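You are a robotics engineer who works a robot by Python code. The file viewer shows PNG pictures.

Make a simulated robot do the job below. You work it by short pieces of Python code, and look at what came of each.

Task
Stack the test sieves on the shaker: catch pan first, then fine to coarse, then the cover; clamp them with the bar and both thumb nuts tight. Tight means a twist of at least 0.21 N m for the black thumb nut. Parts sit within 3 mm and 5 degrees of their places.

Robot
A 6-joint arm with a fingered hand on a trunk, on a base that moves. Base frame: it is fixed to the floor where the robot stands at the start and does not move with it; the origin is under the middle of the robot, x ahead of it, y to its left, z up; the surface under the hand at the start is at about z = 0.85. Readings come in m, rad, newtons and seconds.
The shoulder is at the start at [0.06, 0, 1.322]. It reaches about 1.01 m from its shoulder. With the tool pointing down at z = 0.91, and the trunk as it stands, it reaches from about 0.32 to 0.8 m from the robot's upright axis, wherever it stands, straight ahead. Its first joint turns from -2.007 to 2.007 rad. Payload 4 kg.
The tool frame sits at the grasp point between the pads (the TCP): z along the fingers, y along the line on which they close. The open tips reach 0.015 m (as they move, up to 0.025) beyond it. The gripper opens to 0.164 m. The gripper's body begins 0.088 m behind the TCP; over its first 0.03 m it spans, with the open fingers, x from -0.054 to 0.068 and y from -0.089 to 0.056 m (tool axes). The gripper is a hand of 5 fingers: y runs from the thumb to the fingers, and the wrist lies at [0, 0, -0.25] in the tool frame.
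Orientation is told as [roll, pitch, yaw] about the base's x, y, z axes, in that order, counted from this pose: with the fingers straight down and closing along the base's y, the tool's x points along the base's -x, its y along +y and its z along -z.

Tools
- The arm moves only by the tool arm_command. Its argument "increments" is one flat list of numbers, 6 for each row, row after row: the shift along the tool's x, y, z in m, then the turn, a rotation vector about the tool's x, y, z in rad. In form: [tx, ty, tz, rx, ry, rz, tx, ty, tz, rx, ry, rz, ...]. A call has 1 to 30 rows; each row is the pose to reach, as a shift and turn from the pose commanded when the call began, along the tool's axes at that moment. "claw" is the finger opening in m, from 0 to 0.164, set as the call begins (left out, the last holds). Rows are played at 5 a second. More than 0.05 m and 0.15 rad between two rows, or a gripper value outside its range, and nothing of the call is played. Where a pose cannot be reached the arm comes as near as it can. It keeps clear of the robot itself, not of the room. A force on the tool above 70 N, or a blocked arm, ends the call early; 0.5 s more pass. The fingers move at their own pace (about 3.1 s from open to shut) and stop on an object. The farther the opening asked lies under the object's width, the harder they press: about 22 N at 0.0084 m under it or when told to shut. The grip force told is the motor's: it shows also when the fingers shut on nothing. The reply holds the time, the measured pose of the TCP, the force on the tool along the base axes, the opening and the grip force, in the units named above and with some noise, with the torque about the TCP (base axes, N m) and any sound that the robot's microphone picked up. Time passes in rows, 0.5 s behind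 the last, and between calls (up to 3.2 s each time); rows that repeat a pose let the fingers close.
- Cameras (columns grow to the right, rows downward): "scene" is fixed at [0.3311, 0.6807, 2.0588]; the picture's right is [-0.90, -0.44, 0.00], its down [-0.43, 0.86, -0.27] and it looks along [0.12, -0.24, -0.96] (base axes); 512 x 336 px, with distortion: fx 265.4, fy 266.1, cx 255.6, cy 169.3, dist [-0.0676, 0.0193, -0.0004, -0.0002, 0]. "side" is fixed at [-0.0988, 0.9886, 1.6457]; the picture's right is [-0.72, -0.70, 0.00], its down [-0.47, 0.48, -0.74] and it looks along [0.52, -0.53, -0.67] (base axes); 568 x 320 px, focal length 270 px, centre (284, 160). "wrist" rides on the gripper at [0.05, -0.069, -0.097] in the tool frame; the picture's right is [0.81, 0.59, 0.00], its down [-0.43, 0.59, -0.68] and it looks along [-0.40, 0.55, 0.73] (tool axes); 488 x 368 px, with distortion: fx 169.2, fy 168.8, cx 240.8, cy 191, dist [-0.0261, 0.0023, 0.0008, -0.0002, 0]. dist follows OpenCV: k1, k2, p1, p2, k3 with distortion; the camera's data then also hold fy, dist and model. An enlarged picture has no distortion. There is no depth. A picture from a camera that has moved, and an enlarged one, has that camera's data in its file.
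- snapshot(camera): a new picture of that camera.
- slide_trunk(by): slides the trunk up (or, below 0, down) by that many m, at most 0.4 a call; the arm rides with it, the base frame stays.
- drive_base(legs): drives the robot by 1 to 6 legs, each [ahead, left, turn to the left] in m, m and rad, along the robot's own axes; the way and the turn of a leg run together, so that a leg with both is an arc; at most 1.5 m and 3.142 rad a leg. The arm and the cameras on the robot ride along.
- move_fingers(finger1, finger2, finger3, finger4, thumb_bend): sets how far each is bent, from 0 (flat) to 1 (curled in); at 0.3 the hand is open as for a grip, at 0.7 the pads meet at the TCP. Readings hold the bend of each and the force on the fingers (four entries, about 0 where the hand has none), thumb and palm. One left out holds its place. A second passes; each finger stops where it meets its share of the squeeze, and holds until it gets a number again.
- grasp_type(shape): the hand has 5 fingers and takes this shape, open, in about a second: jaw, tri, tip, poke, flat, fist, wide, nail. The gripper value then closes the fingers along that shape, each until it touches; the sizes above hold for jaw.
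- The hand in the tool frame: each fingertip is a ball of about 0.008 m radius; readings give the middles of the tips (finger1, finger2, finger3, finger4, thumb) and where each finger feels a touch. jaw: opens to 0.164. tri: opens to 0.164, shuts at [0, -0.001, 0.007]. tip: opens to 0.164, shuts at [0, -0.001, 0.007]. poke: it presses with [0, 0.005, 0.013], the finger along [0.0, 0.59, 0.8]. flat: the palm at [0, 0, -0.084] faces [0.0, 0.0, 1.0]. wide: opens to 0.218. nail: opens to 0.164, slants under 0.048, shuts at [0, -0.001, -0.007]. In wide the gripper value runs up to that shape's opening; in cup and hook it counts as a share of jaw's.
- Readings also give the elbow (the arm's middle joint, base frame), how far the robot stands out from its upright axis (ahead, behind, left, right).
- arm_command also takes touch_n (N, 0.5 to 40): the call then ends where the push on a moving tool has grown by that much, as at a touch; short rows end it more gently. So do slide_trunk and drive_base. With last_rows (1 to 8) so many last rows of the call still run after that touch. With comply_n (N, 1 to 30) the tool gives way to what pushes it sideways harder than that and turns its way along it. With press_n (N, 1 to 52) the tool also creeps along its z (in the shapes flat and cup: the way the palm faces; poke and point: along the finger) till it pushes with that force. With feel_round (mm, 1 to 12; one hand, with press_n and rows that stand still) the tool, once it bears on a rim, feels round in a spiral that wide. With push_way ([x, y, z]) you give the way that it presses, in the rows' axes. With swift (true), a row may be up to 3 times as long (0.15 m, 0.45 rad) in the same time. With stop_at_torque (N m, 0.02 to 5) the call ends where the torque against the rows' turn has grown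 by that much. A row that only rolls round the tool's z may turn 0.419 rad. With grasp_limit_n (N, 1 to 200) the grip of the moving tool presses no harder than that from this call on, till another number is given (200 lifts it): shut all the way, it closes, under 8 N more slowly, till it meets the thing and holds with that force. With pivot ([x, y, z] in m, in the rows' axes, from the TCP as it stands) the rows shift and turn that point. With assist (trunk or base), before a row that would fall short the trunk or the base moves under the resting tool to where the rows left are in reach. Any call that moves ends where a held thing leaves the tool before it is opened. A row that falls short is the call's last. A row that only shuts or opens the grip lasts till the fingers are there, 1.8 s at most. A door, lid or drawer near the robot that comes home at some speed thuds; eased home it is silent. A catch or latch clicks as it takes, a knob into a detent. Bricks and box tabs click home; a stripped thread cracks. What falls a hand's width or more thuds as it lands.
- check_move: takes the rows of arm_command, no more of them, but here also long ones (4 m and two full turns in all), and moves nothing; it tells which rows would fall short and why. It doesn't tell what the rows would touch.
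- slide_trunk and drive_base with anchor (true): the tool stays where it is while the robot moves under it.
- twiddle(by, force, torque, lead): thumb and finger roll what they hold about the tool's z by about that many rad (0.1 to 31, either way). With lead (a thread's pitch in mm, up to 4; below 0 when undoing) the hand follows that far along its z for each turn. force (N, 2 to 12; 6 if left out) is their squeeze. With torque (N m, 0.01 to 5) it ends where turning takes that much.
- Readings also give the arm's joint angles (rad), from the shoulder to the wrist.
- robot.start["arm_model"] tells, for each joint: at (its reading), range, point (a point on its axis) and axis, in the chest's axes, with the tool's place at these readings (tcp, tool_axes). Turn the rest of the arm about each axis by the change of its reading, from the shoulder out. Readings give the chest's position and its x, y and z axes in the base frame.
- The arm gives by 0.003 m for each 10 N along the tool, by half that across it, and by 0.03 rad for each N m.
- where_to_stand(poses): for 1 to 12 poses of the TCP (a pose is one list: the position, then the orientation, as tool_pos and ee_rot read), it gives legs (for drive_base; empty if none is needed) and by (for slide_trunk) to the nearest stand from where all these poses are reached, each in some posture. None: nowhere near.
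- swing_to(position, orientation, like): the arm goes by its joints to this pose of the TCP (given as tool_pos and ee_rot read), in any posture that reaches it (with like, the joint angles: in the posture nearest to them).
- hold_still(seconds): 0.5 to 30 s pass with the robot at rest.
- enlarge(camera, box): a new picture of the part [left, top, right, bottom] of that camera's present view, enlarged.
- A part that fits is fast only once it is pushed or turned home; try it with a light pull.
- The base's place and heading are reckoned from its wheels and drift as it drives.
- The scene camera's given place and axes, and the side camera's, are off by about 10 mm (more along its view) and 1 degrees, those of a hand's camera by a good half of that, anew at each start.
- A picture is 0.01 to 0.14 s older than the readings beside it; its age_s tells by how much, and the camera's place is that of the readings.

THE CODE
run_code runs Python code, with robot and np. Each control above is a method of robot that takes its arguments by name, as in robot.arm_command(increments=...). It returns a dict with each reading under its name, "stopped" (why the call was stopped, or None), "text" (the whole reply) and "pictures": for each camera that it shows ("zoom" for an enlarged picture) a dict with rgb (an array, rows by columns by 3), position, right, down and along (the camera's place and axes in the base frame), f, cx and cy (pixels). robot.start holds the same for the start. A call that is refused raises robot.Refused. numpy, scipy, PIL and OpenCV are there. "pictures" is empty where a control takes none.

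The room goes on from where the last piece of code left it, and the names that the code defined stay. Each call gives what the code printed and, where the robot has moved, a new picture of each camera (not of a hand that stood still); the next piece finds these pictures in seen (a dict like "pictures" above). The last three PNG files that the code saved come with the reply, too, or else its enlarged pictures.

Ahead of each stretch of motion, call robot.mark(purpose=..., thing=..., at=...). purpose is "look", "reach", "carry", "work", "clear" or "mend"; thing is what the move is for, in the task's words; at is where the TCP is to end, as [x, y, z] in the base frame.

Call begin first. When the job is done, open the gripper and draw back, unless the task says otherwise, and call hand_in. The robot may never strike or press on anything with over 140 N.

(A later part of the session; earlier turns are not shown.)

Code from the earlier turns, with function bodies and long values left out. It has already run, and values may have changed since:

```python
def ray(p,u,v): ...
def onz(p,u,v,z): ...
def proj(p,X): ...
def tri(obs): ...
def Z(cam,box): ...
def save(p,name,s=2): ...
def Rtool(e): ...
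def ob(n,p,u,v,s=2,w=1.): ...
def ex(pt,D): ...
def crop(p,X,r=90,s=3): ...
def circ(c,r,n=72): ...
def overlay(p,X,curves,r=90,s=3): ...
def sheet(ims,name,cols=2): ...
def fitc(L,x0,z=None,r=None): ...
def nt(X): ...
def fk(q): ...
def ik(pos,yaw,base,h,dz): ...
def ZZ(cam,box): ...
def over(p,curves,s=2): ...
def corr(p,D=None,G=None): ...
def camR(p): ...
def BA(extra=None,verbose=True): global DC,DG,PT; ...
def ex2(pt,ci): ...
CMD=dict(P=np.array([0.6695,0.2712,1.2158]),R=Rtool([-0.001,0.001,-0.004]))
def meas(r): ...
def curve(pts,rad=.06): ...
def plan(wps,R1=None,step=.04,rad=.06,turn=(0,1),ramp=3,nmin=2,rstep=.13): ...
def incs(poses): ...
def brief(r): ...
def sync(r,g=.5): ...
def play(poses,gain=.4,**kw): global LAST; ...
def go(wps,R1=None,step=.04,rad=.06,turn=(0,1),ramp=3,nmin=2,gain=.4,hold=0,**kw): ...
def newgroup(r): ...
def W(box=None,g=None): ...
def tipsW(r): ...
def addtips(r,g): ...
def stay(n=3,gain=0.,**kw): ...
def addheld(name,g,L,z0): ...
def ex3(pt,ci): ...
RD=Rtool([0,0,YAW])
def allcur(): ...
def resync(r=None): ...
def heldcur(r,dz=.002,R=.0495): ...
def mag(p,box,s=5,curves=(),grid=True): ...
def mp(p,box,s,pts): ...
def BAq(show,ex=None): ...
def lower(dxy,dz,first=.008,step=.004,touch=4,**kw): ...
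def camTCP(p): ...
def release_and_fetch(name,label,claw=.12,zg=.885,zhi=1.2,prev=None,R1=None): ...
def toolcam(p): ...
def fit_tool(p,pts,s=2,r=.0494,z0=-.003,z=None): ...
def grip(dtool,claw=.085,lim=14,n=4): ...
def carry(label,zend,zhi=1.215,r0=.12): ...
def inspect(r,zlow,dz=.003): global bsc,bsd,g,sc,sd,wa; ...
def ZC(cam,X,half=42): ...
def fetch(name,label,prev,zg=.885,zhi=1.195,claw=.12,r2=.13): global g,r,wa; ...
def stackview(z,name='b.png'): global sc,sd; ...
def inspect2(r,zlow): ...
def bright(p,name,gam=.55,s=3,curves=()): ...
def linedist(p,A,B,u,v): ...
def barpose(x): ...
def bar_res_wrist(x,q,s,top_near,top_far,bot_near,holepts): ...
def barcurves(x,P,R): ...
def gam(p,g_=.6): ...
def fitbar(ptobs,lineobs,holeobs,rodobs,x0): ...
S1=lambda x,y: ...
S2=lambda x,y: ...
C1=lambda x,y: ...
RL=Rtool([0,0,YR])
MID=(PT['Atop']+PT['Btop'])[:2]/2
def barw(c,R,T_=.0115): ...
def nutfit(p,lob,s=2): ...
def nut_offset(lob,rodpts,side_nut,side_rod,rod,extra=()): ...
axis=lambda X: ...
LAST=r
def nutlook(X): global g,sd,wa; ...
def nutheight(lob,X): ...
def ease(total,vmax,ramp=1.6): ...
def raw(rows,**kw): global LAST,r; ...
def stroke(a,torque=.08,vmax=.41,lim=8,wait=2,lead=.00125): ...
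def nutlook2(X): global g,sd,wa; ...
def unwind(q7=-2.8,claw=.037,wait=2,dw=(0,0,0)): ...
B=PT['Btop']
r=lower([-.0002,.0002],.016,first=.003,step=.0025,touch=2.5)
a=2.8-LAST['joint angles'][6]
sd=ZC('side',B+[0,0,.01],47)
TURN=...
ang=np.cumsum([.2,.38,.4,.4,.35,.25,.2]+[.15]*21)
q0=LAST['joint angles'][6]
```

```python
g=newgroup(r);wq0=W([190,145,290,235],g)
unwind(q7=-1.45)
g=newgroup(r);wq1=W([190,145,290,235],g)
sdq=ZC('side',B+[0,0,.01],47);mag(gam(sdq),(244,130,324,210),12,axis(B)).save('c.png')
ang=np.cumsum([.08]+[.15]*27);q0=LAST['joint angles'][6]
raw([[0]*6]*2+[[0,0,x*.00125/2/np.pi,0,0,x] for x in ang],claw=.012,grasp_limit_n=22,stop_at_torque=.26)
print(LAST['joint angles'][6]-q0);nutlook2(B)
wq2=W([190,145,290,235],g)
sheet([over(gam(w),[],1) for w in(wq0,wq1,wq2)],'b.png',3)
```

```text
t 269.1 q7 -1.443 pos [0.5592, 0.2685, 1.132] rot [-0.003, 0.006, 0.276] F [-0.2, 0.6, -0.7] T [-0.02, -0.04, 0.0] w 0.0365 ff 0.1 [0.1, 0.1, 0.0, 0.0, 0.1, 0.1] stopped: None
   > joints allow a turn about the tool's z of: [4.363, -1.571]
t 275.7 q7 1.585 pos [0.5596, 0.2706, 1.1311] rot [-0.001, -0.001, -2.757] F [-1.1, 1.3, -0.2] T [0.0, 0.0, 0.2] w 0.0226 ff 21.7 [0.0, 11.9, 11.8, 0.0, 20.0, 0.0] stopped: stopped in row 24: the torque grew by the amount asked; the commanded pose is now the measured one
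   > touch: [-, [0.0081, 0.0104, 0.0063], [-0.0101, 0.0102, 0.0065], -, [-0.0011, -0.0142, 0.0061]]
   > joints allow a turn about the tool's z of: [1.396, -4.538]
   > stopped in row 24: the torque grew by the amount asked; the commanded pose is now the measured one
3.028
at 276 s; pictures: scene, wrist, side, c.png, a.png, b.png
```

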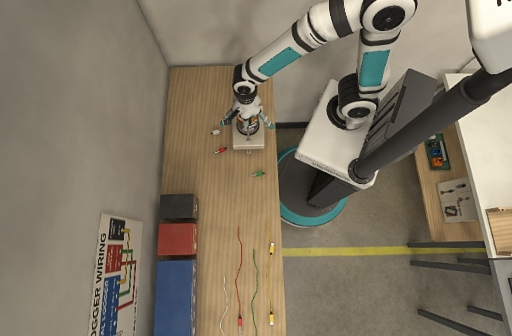

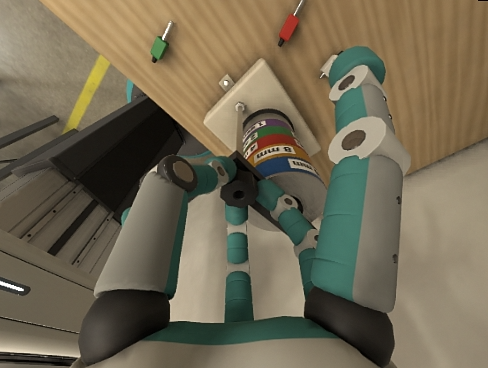

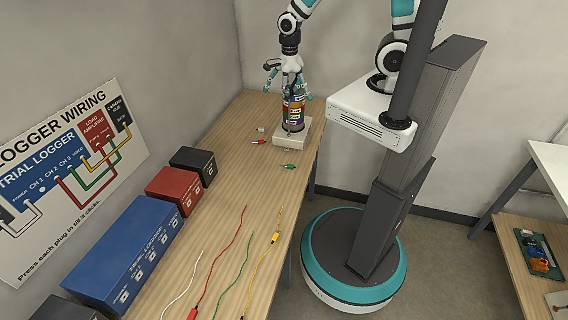

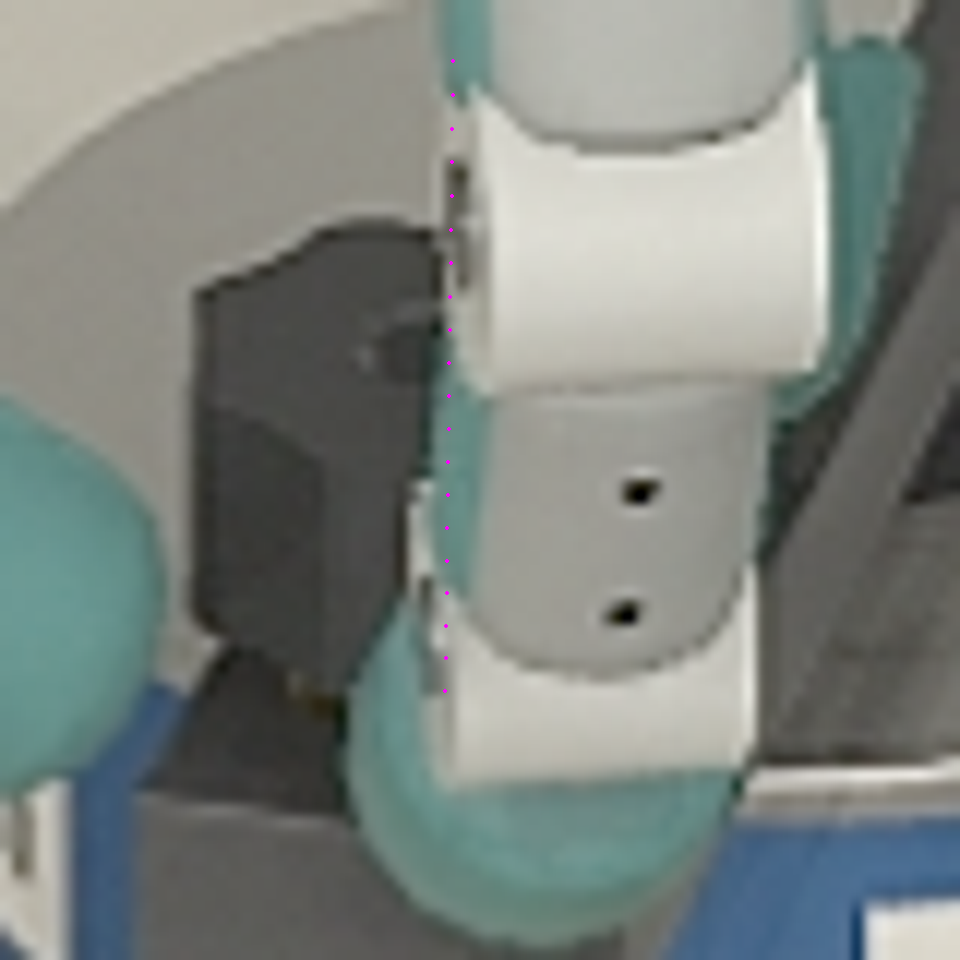

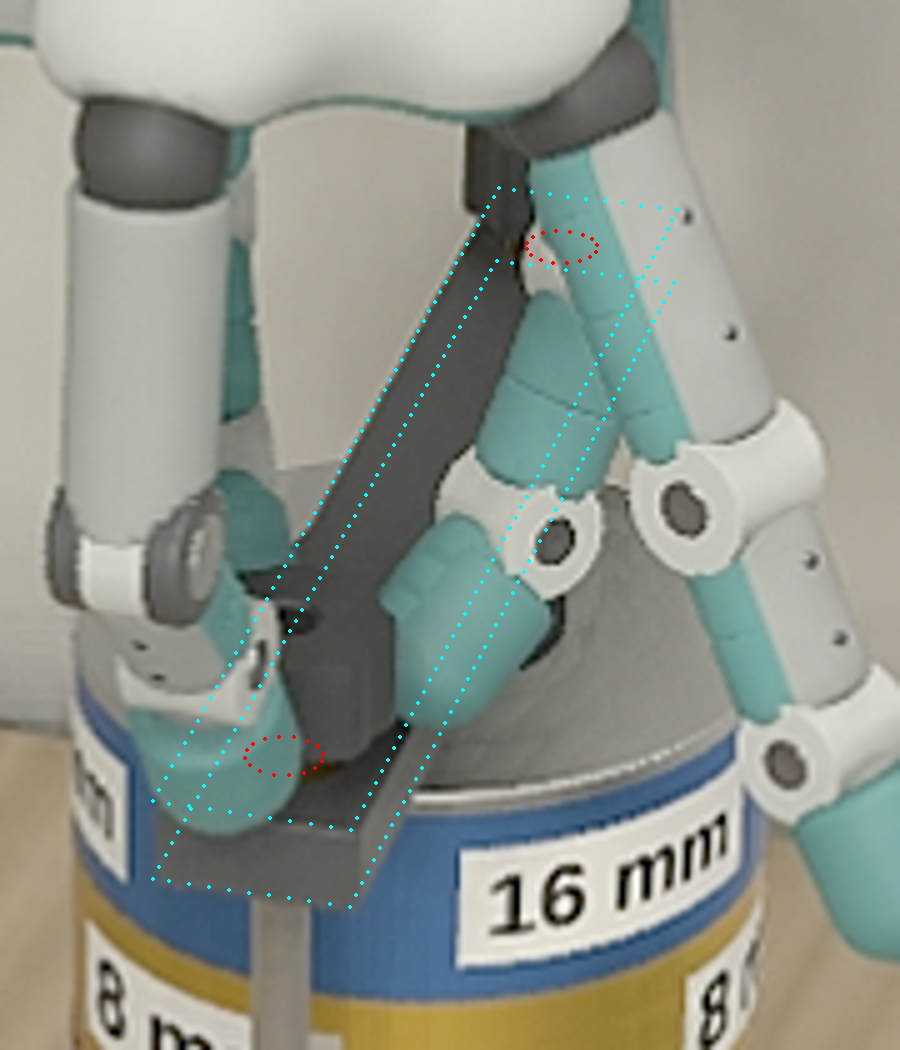

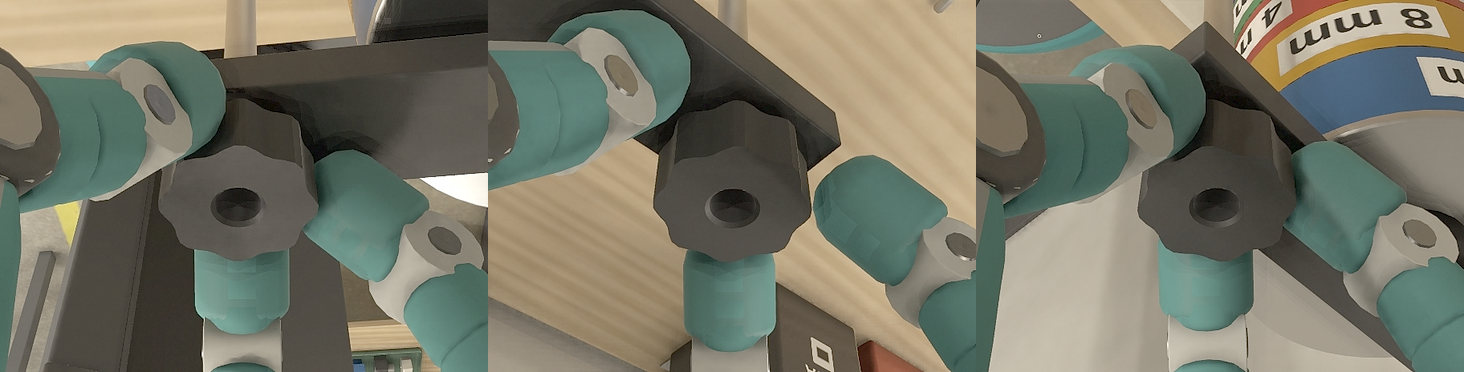

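```python
ang=np.cumsum([.05]+[.08]*14);q0=LAST['joint angles'][6]
raw([[0,0,x*.00125/2/np.pi,0,0,x] for x in ang],stop_at_torque=.13)
print(LAST['joint angles'][6]-q0)
wq3=W([190,145,290,235],g)
sheet([over(gam(w),[],1) for w in(wq2,wq3)],'b.png',2)
```

```text
t 276.9 q7 1.735 pos [0.5592, 0.2709, 1.131] rot [0.006, -0.005, -2.897] F [-1.6, 1.1, 0.2] T [0.01, -0.04, 0.27] w 0.0229 ff 22.0 [0.0, 14.3, 13.7, 0.0, 20.9, 0.1] stopped: stopped in row 4: the torque grew by the amount asked; the commanded pose is now the measured one
   > touch: [-, [0.0091, 0.0099, 0.0067], [-0.008, 0.0125, 0.0072], -, [0.0001, -0.0133, 0.005]]
   > joints allow a turn about the tool's z of: [1.222, -4.712]
   > stopped in row 4: the torque grew by the amount asked; the commanded pose is now the measured one
0.15000000000000013
at 277 s; pictures: scene, wrist, side, b.png
```

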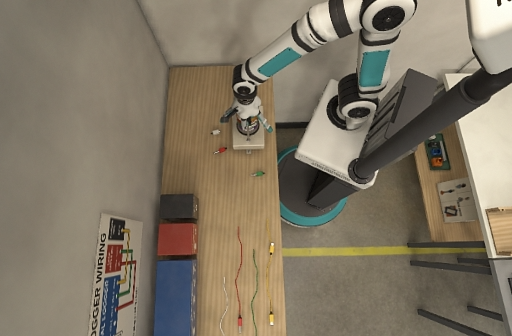

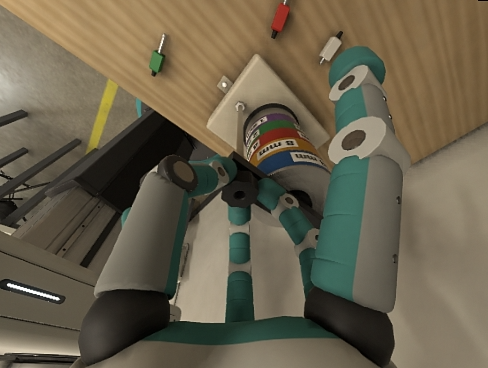

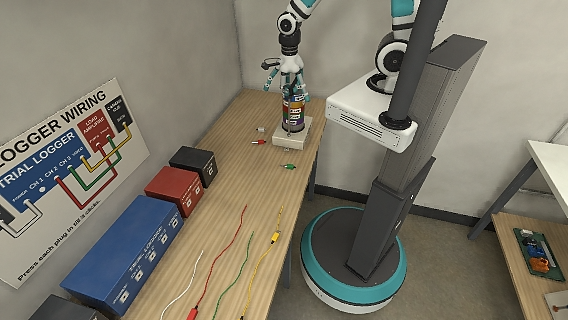

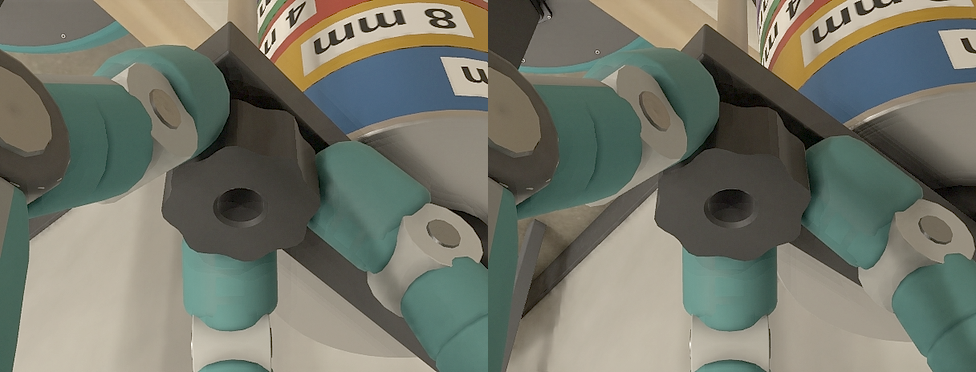

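```python
for i in range(2):
    r=robot.hold_still(seconds=.5);LAST=r;print(r['ft_torque'],r['joint angles'][6],r['finger forces'])
```

```text
[-0.02, 0.02, 0.31] 1.735 [0.0, 14.6, 14.1, 0.1, 20.2, 0.1]
[-0.03, 0.0, 0.31] 1.733 [0.0, 14.9, 14.6, 0.0, 20.3, 0.0]
at 278 s; pictures: scene, wrist, side
```

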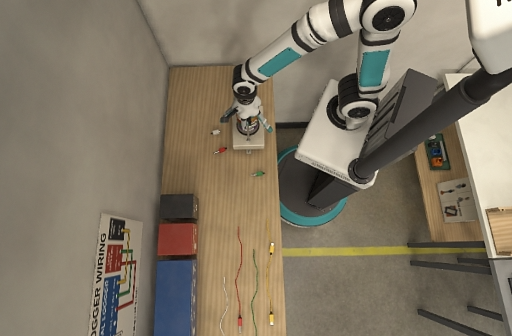

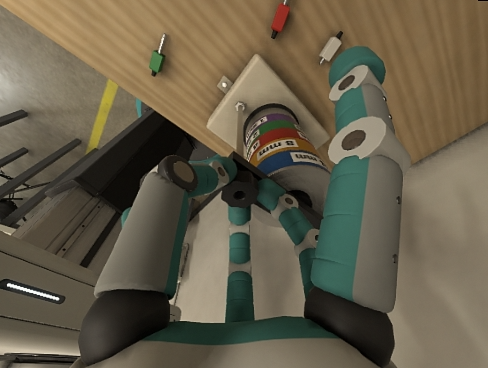

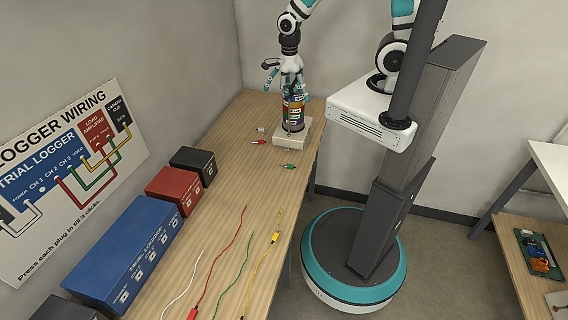

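```python
CMD['P']=np.array([.5593,.2703,1.131]);CMD['R']=Rtool([.002,-.003,-2.897])
P=CMD['P'].copy();TA=np.array([.6307,.1316])
robot.mark(purpose='clear',thing='second thumb nut',at=[float(x) for x in P])
r=stay(2,claw=.044)
robot.mark(purpose='reach',thing='thumb nut',at=[*TA,1.132])
ps=plan([[P[0],P[1],1.168],[*TA,1.168],[*TA,1.1325]],RD,step=.03,rad=[.018,.018],ramp=3,turn=(.08,.92),rstep=.145)
print(len(ps));r=play(ps);print(r['joint angles'])
g=newgroup(r);wa=W([190,145,290,235],g);bright(wa,'a.png',s=2)
sd2=ZC('side',np.r_[MID,1.11],47);mag(gam(sd2),(200,60,380,270),5,barw(np.r_[MID,1.1113],RL)).save('b.png')
```

```text
err mm [0.  0.2 0.3] pos [0.5593, 0.2705, 1.1313] rot [0.005, -0.006, -2.906] F [-0.6, 0.4, 0.5] T [0.0, 0.02, -0.01] w 0.0437 ff 0.1 [0.0, 0.1, 0.0, 0.1, 0.0, 0.1] stopped: None
   > mean force: [0.0, 0.62, 0.04]
   > joints allow a turn about the tool's z of: [1.222, -4.712]
17
err mm [-0.6 -1.4 -1.1] pos [0.6301, 0.1302, 1.1314] rot [0.001, 0.0, -1.096] F [0.4, -0.7, 0.1] T [-0.01, -0.02, -0.01] w 0.0439 ff 0.1 [0.1, 0.0, 0.0, 0.1, 0.0, 0.0] stopped: None
   > joints allow a turn about the tool's z of: [3.491, -2.443]
[-0.003, 0.187, 0.0, 2.236, 0.003, 0.717, -0.475]
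at 284 s; pictures: scene, wrist, side, a.png, b.png
```

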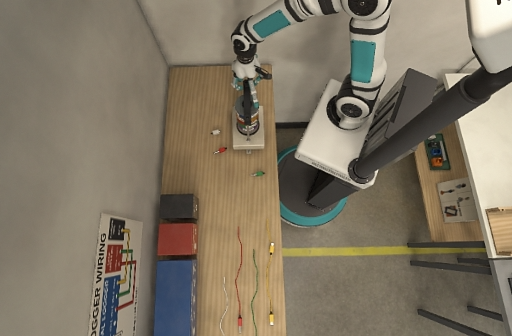

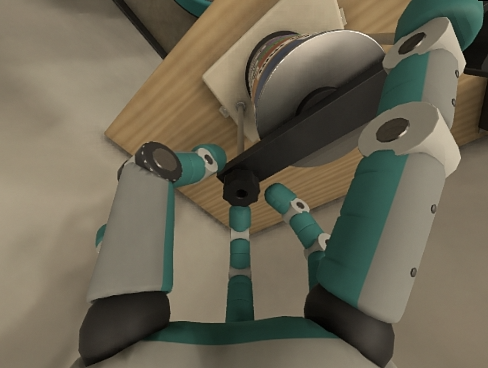

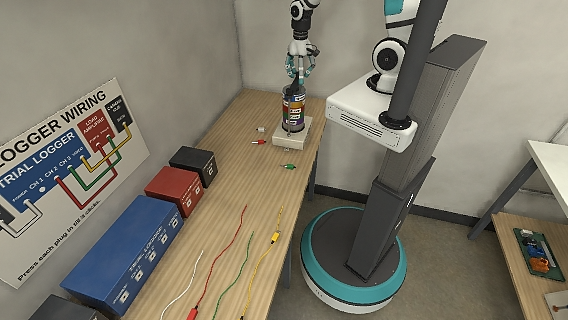

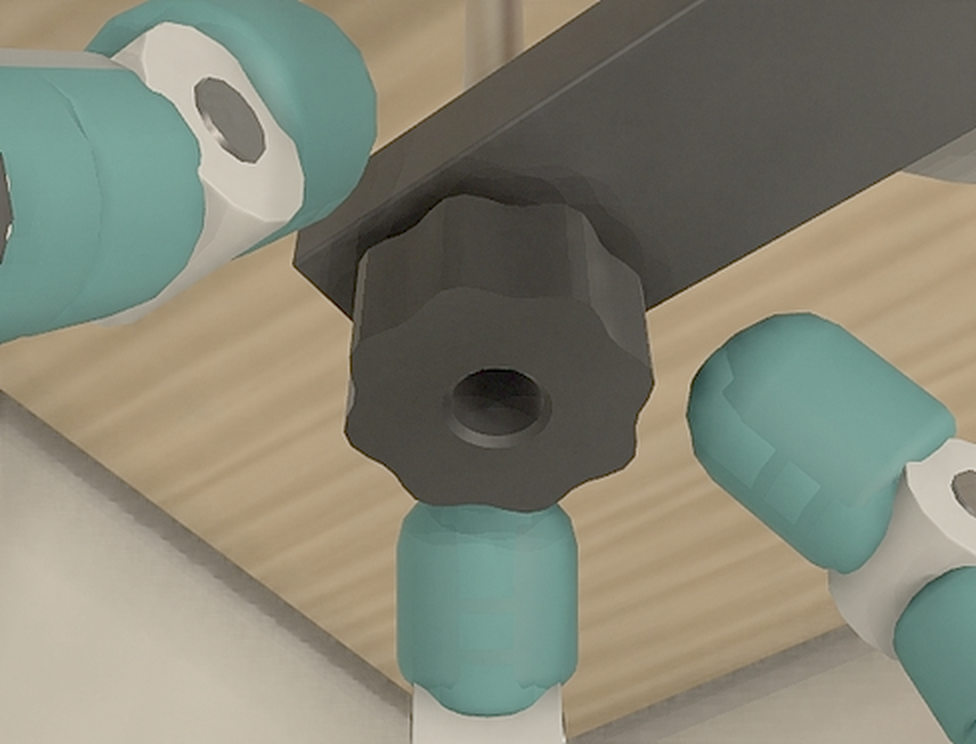

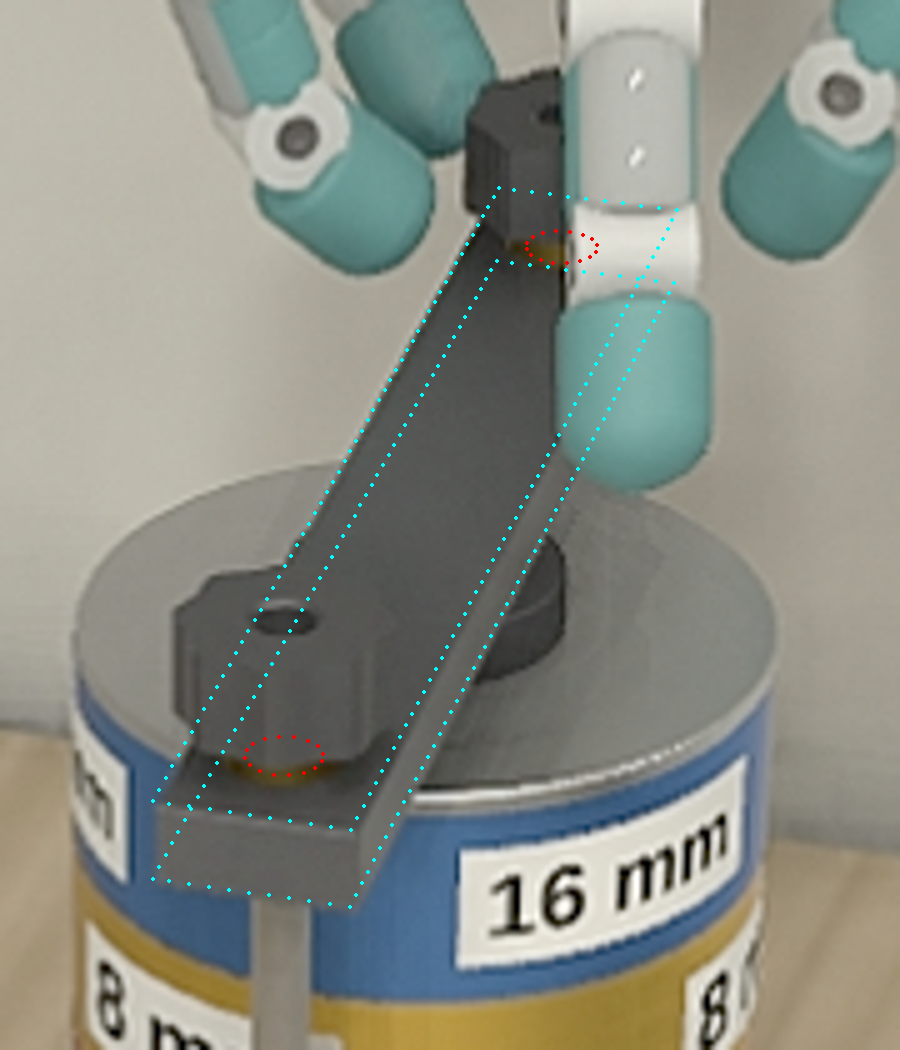

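```python
robot.mark(purpose='work',thing='thumb nut',at=[.6307,.1316,1.131])
ang=np.cumsum([.08]+[.12]*26)
r=raw([[0]*6]*3+[[0,0,x*.00125/2/np.pi,0,0,x] for x in ang],claw=.012,grasp_limit_n=22,stop_at_torque=.31)
print(r['text'])
```

```text
t 290.4 q7 2.128 pos [0.6301, 0.132, 1.1312] rot [-0.004, 0.001, 2.582] F [1.2, 3.1, 0.4] T [0.0, -0.01, 0.27] w 0.0273 ff 21.9 [0.0, 13.6, 11.5, 0.1, 19.7, 0.1] stopped: stopped in row 26: the torque grew by the amount asked; the commanded pose is now the measured one
   > touch: [-, [0.0079, 0.0127, 0.0044], [-0.0076, 0.0114, 0.0065], -, [0.0011, -0.0143, 0.0051]]
   > joints allow a turn about the tool's z of: [0.873, -5.061]
   > stopped in row 26: the torque grew by the amount asked; the commanded pose is now the measured one
time: 290.4
tool_pos: [0.6301, 0.132, 1.1312]
ee_rot: [-0.004, 0.001, 2.582]
wrist_force: [1.2, 3.1, 0.4]
ft_torque: [0.0, -0.01, 0.27]
gripper_width: 0.0273
finger_force: 21.9
shape: tip
bend: [0.27, 0.65, 0.65, 0.26, 0.64]
finger forces: [0.0, 13.6, 11.5, 0.1, 19.7, 0.1]
fingertips: [[0.0886, -0.0288, 0.0048], [0.0116, 0.0158, 0.005], [-0.0108, 0.0142, 0.0059], [-0.0905, -0.0301, 0.005], [-0.0004, -0.0186, 0.0051]]
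touch: [-, [0.0079, 0.0127, 0.0044], [-0.0076, 0.0114, 0.0065], -, [0.0011, -0.0143, 0.0051]]
joint angles: [-0.005, 0.188, 0.0, 2.238, 0.005, 0.71, 2.128]
elbow: [0.332, 0.1279, 1.6599]
joints allow a turn about the tool's z of: [0.873, -5.061]
trunk travel left (down, up): [-0.85, 0.14]
robot x, y, heading: [0.1707, 0.1263, -0.006]
stands out: [0.571, 0.321, 0.308, 0.308]
chest position: [0.1714, 0.1317, 1.3223]
chest axes: [[1.0, -0.0044, -0.0013], [0.0044, 1.0, -0.0013], [0.0013, 0.0012, 1.0]]
stopped in row 26: the torque grew by the amount asked; the commanded pose is now the measured one
at 290 s; pictures: scene, wrist, side
```

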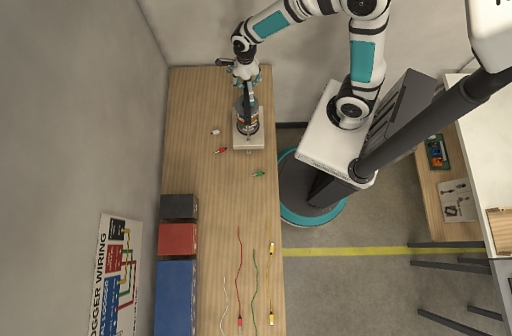

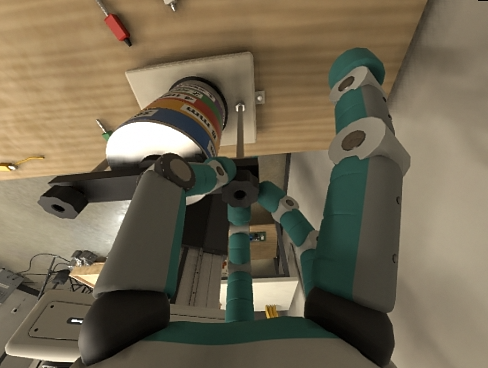

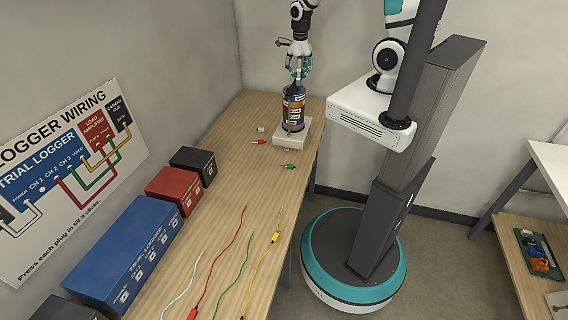

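```python
r=robot.hold_still(seconds=.5);LAST=r
print(r['ft_torque'],r['wrist_force'],r['joint angles'][6],r['tool_pos'])
print(r['text'][-400:])
```

```text
[0.05, -0.01, 0.31] [1.2, 2.2, 0.1] 2.129 [0.6301, 0.132, 1.1312]
77, 0.0115, 0.0061], -, [0.0007, -0.0143, 0.0049]]
joint angles: [-0.007, 0.188, 0.0, 2.238, 0.005, 0.71, 2.129]
elbow: [0.332, 0.1279, 1.6599]
trunk travel left (down, up): [-0.85, 0.14]
robot x, y, heading: [0.1707, 0.1263, -0.004]
stands out: [0.571, 0.321, 0.308, 0.308]
chest position: [0.1713, 0.1317, 1.3223]
chest axes: [[1.0, -0.0044, -0.0012], [0.0044, 1.0, -0.0012], [0.0013, 0.0012, 1.0]]
at 291 s; pictures: scene, wrist, side
```

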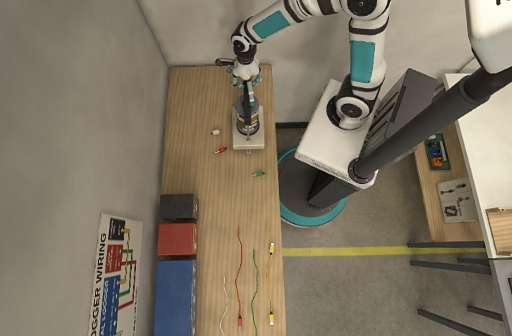

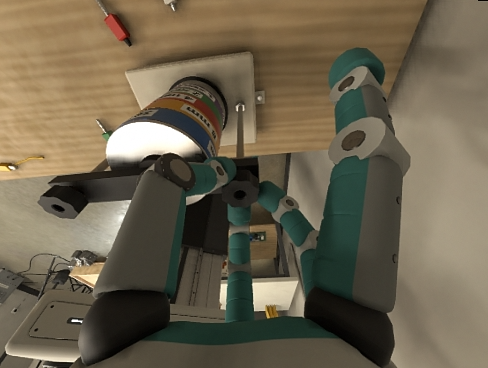

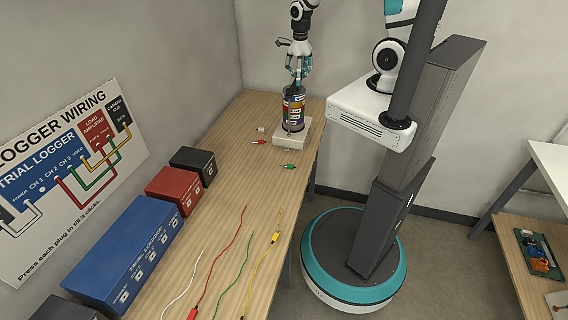

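```python
CMD['P'],CMD['R']=meas(LAST)
P0=CMD['P'].copy()
end=np.array([0.565,0.10,1.255])
robot.mark(purpose='clear',thing='thumb nut',at=end.tolist())
ps=plan([P0+[0,0,.06],end],None,.03,.05,(0,1),3,2)
print(len(ps));print([np.round(p[0],3).tolist() for p in ps])
r=play([(CMD['P'].copy(),CMD['R'].copy())]*3+ps,.4,claw=.06)
print(r['text'])
```

```text
8
[[0.63, 0.132, 1.138], [0.629, 0.132, 1.156], [0.624, 0.129, 1.18], [0.614, 0.124, 1.203], [0.598, 0.116, 1.222], [0.582, 0.108, 1.239], [0.569, 0.102, 1.251], [0.565, 0.1, 1.255]]
err mm [-0.3 -1.3  0.1] pos [0.5647, 0.0987, 1.2551] rot [-0.001, 0.003, 2.576] F [-0.3, -0.1, 0.7] T [0.01, 0.0, 0.02] w 0.0584 ff 0.1 [0.0, 0.0, 0.0, 0.0, 0.0, 0.0] stopped: None
   > joints allow a turn about the tool's z of: [0.873, -5.061]
time: 294.9
tool_pos: [0.5647, 0.0987, 1.2551]
ee_rot: [-0.001, 0.003, 2.576]
wrist_force: [-0.3, -0.1, 0.7]
ft_torque: [0.01, 0.0, 0.02]
gripper_width: 0.0584
finger_force: 0.1
shape: tip
bend: [0.0, 0.55, 0.55, 0.09, 0.56]
finger forces: [0.0, 0.0, 0.0, 0.0, 0.0, 0.0]
fingertips: [[0.1131, -0.0372, -0.0107], [0.0215, 0.0293, 0.007], [-0.0231, 0.0304, 0.0074], [-0.1079, -0.0353, -0.0062], [0.0, -0.0382, 0.0064]]
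joint angles: [0.089, -0.202, 0.0, 2.302, 0.003, 1.04, 2.04]
elbow: [0.1957, 0.1333, 1.6763]
joints allow a turn about the tool's z of: [0.873, -5.061]
trunk travel left (down, up): [-0.85, 0.14]
robot x, y, heading: [0.1707, 0.1263, -0.004]
stands out: [0.523, 0.321, 0.308, 0.308]
chest position: [0.1699, 0.1307, 1.3213]
chest axes: [[1.0, -0.0044, -0.0005], [0.0044, 1.0, -0.0008], [0.0005, 0.0008, 1.0]]
at 295 s; pictures: scene, wrist, side
```

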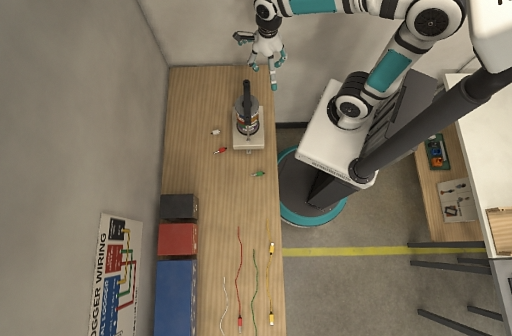

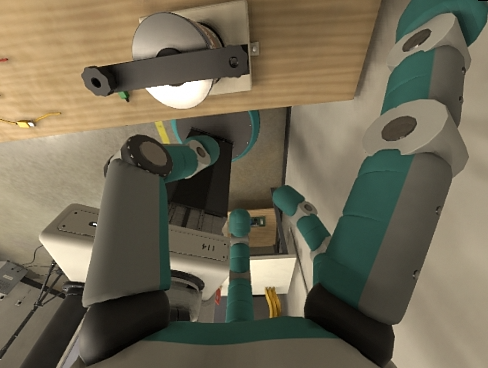

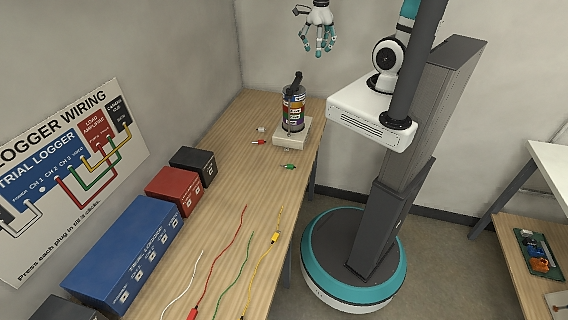

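```python
from PIL import Image
z1=robot.enlarge(camera='side',box=[250,62,340,156])['pictures']['zoom']
z2=robot.enlarge(camera='scene',box=[205,70,295,160])['pictures']['zoom']
z3=robot.enlarge(camera='wrist',box=[70,0,270,130])['pictures']['zoom']
for n,z in (('f1.png',z1),('f2.png',z2),('f3.png',z3)):
    a=(255*(np.asarray(z['rgb'])/255.)**.7).astype('uint8')
    im=Image.fromarray(a);im=im.resize((im.width*2,im.height*2),Image.LANCZOS);im.save(n);print(n,im.size)
```

```text
f1.png (1136, 640)
f2.png (1024, 666)
f3.png (976, 744)
at 295 s; pictures: f1.png, f2.png, f3.png
```

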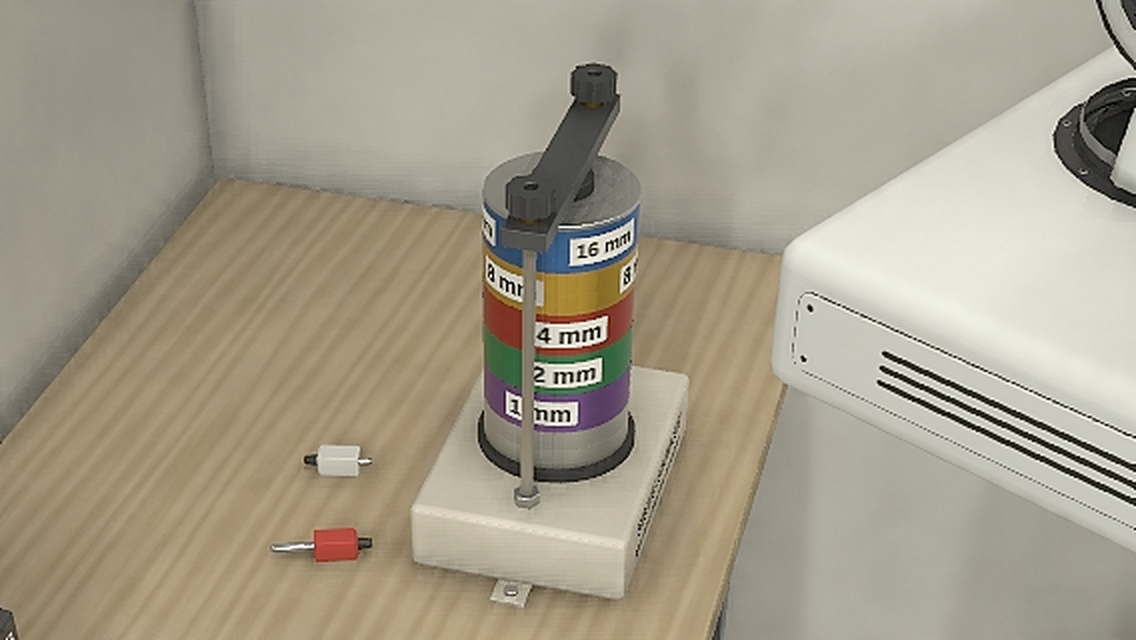

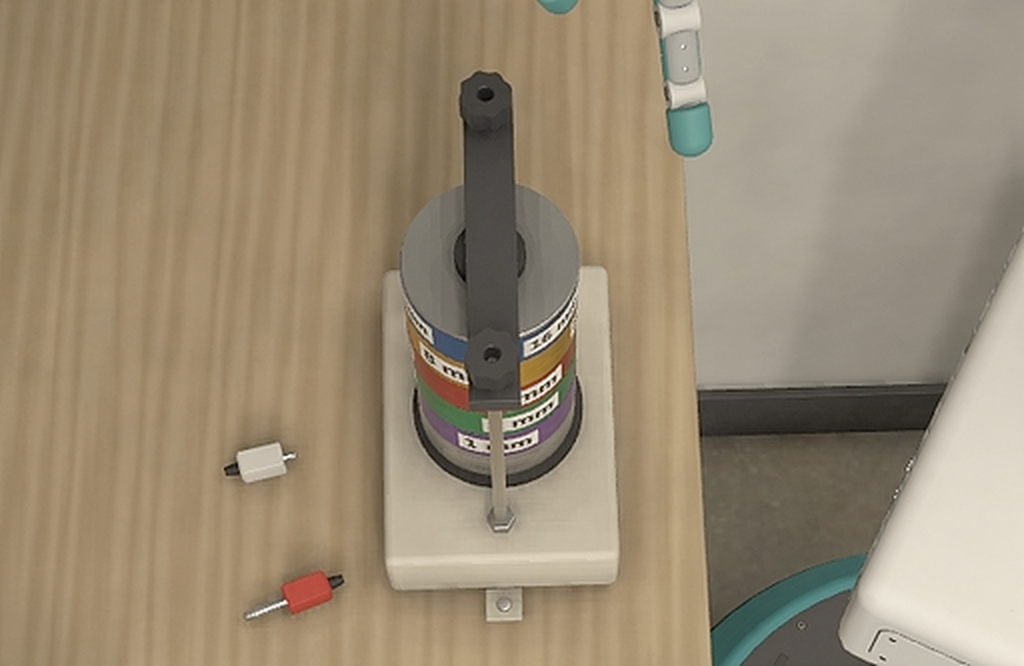

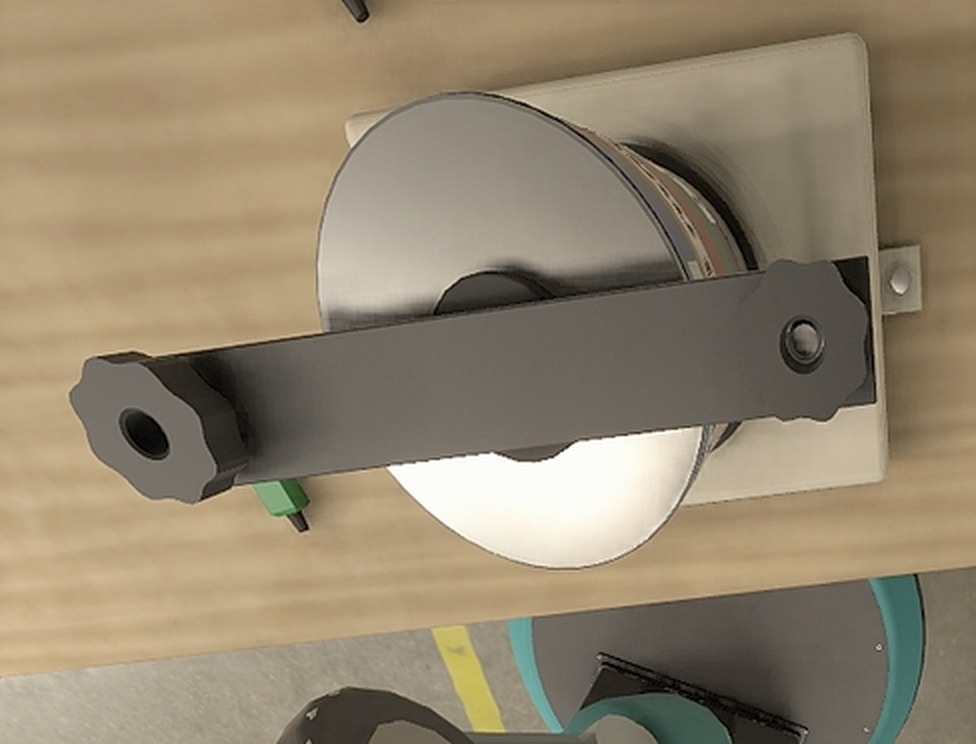

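Request:
hand_in()

```text
Handed in.
```

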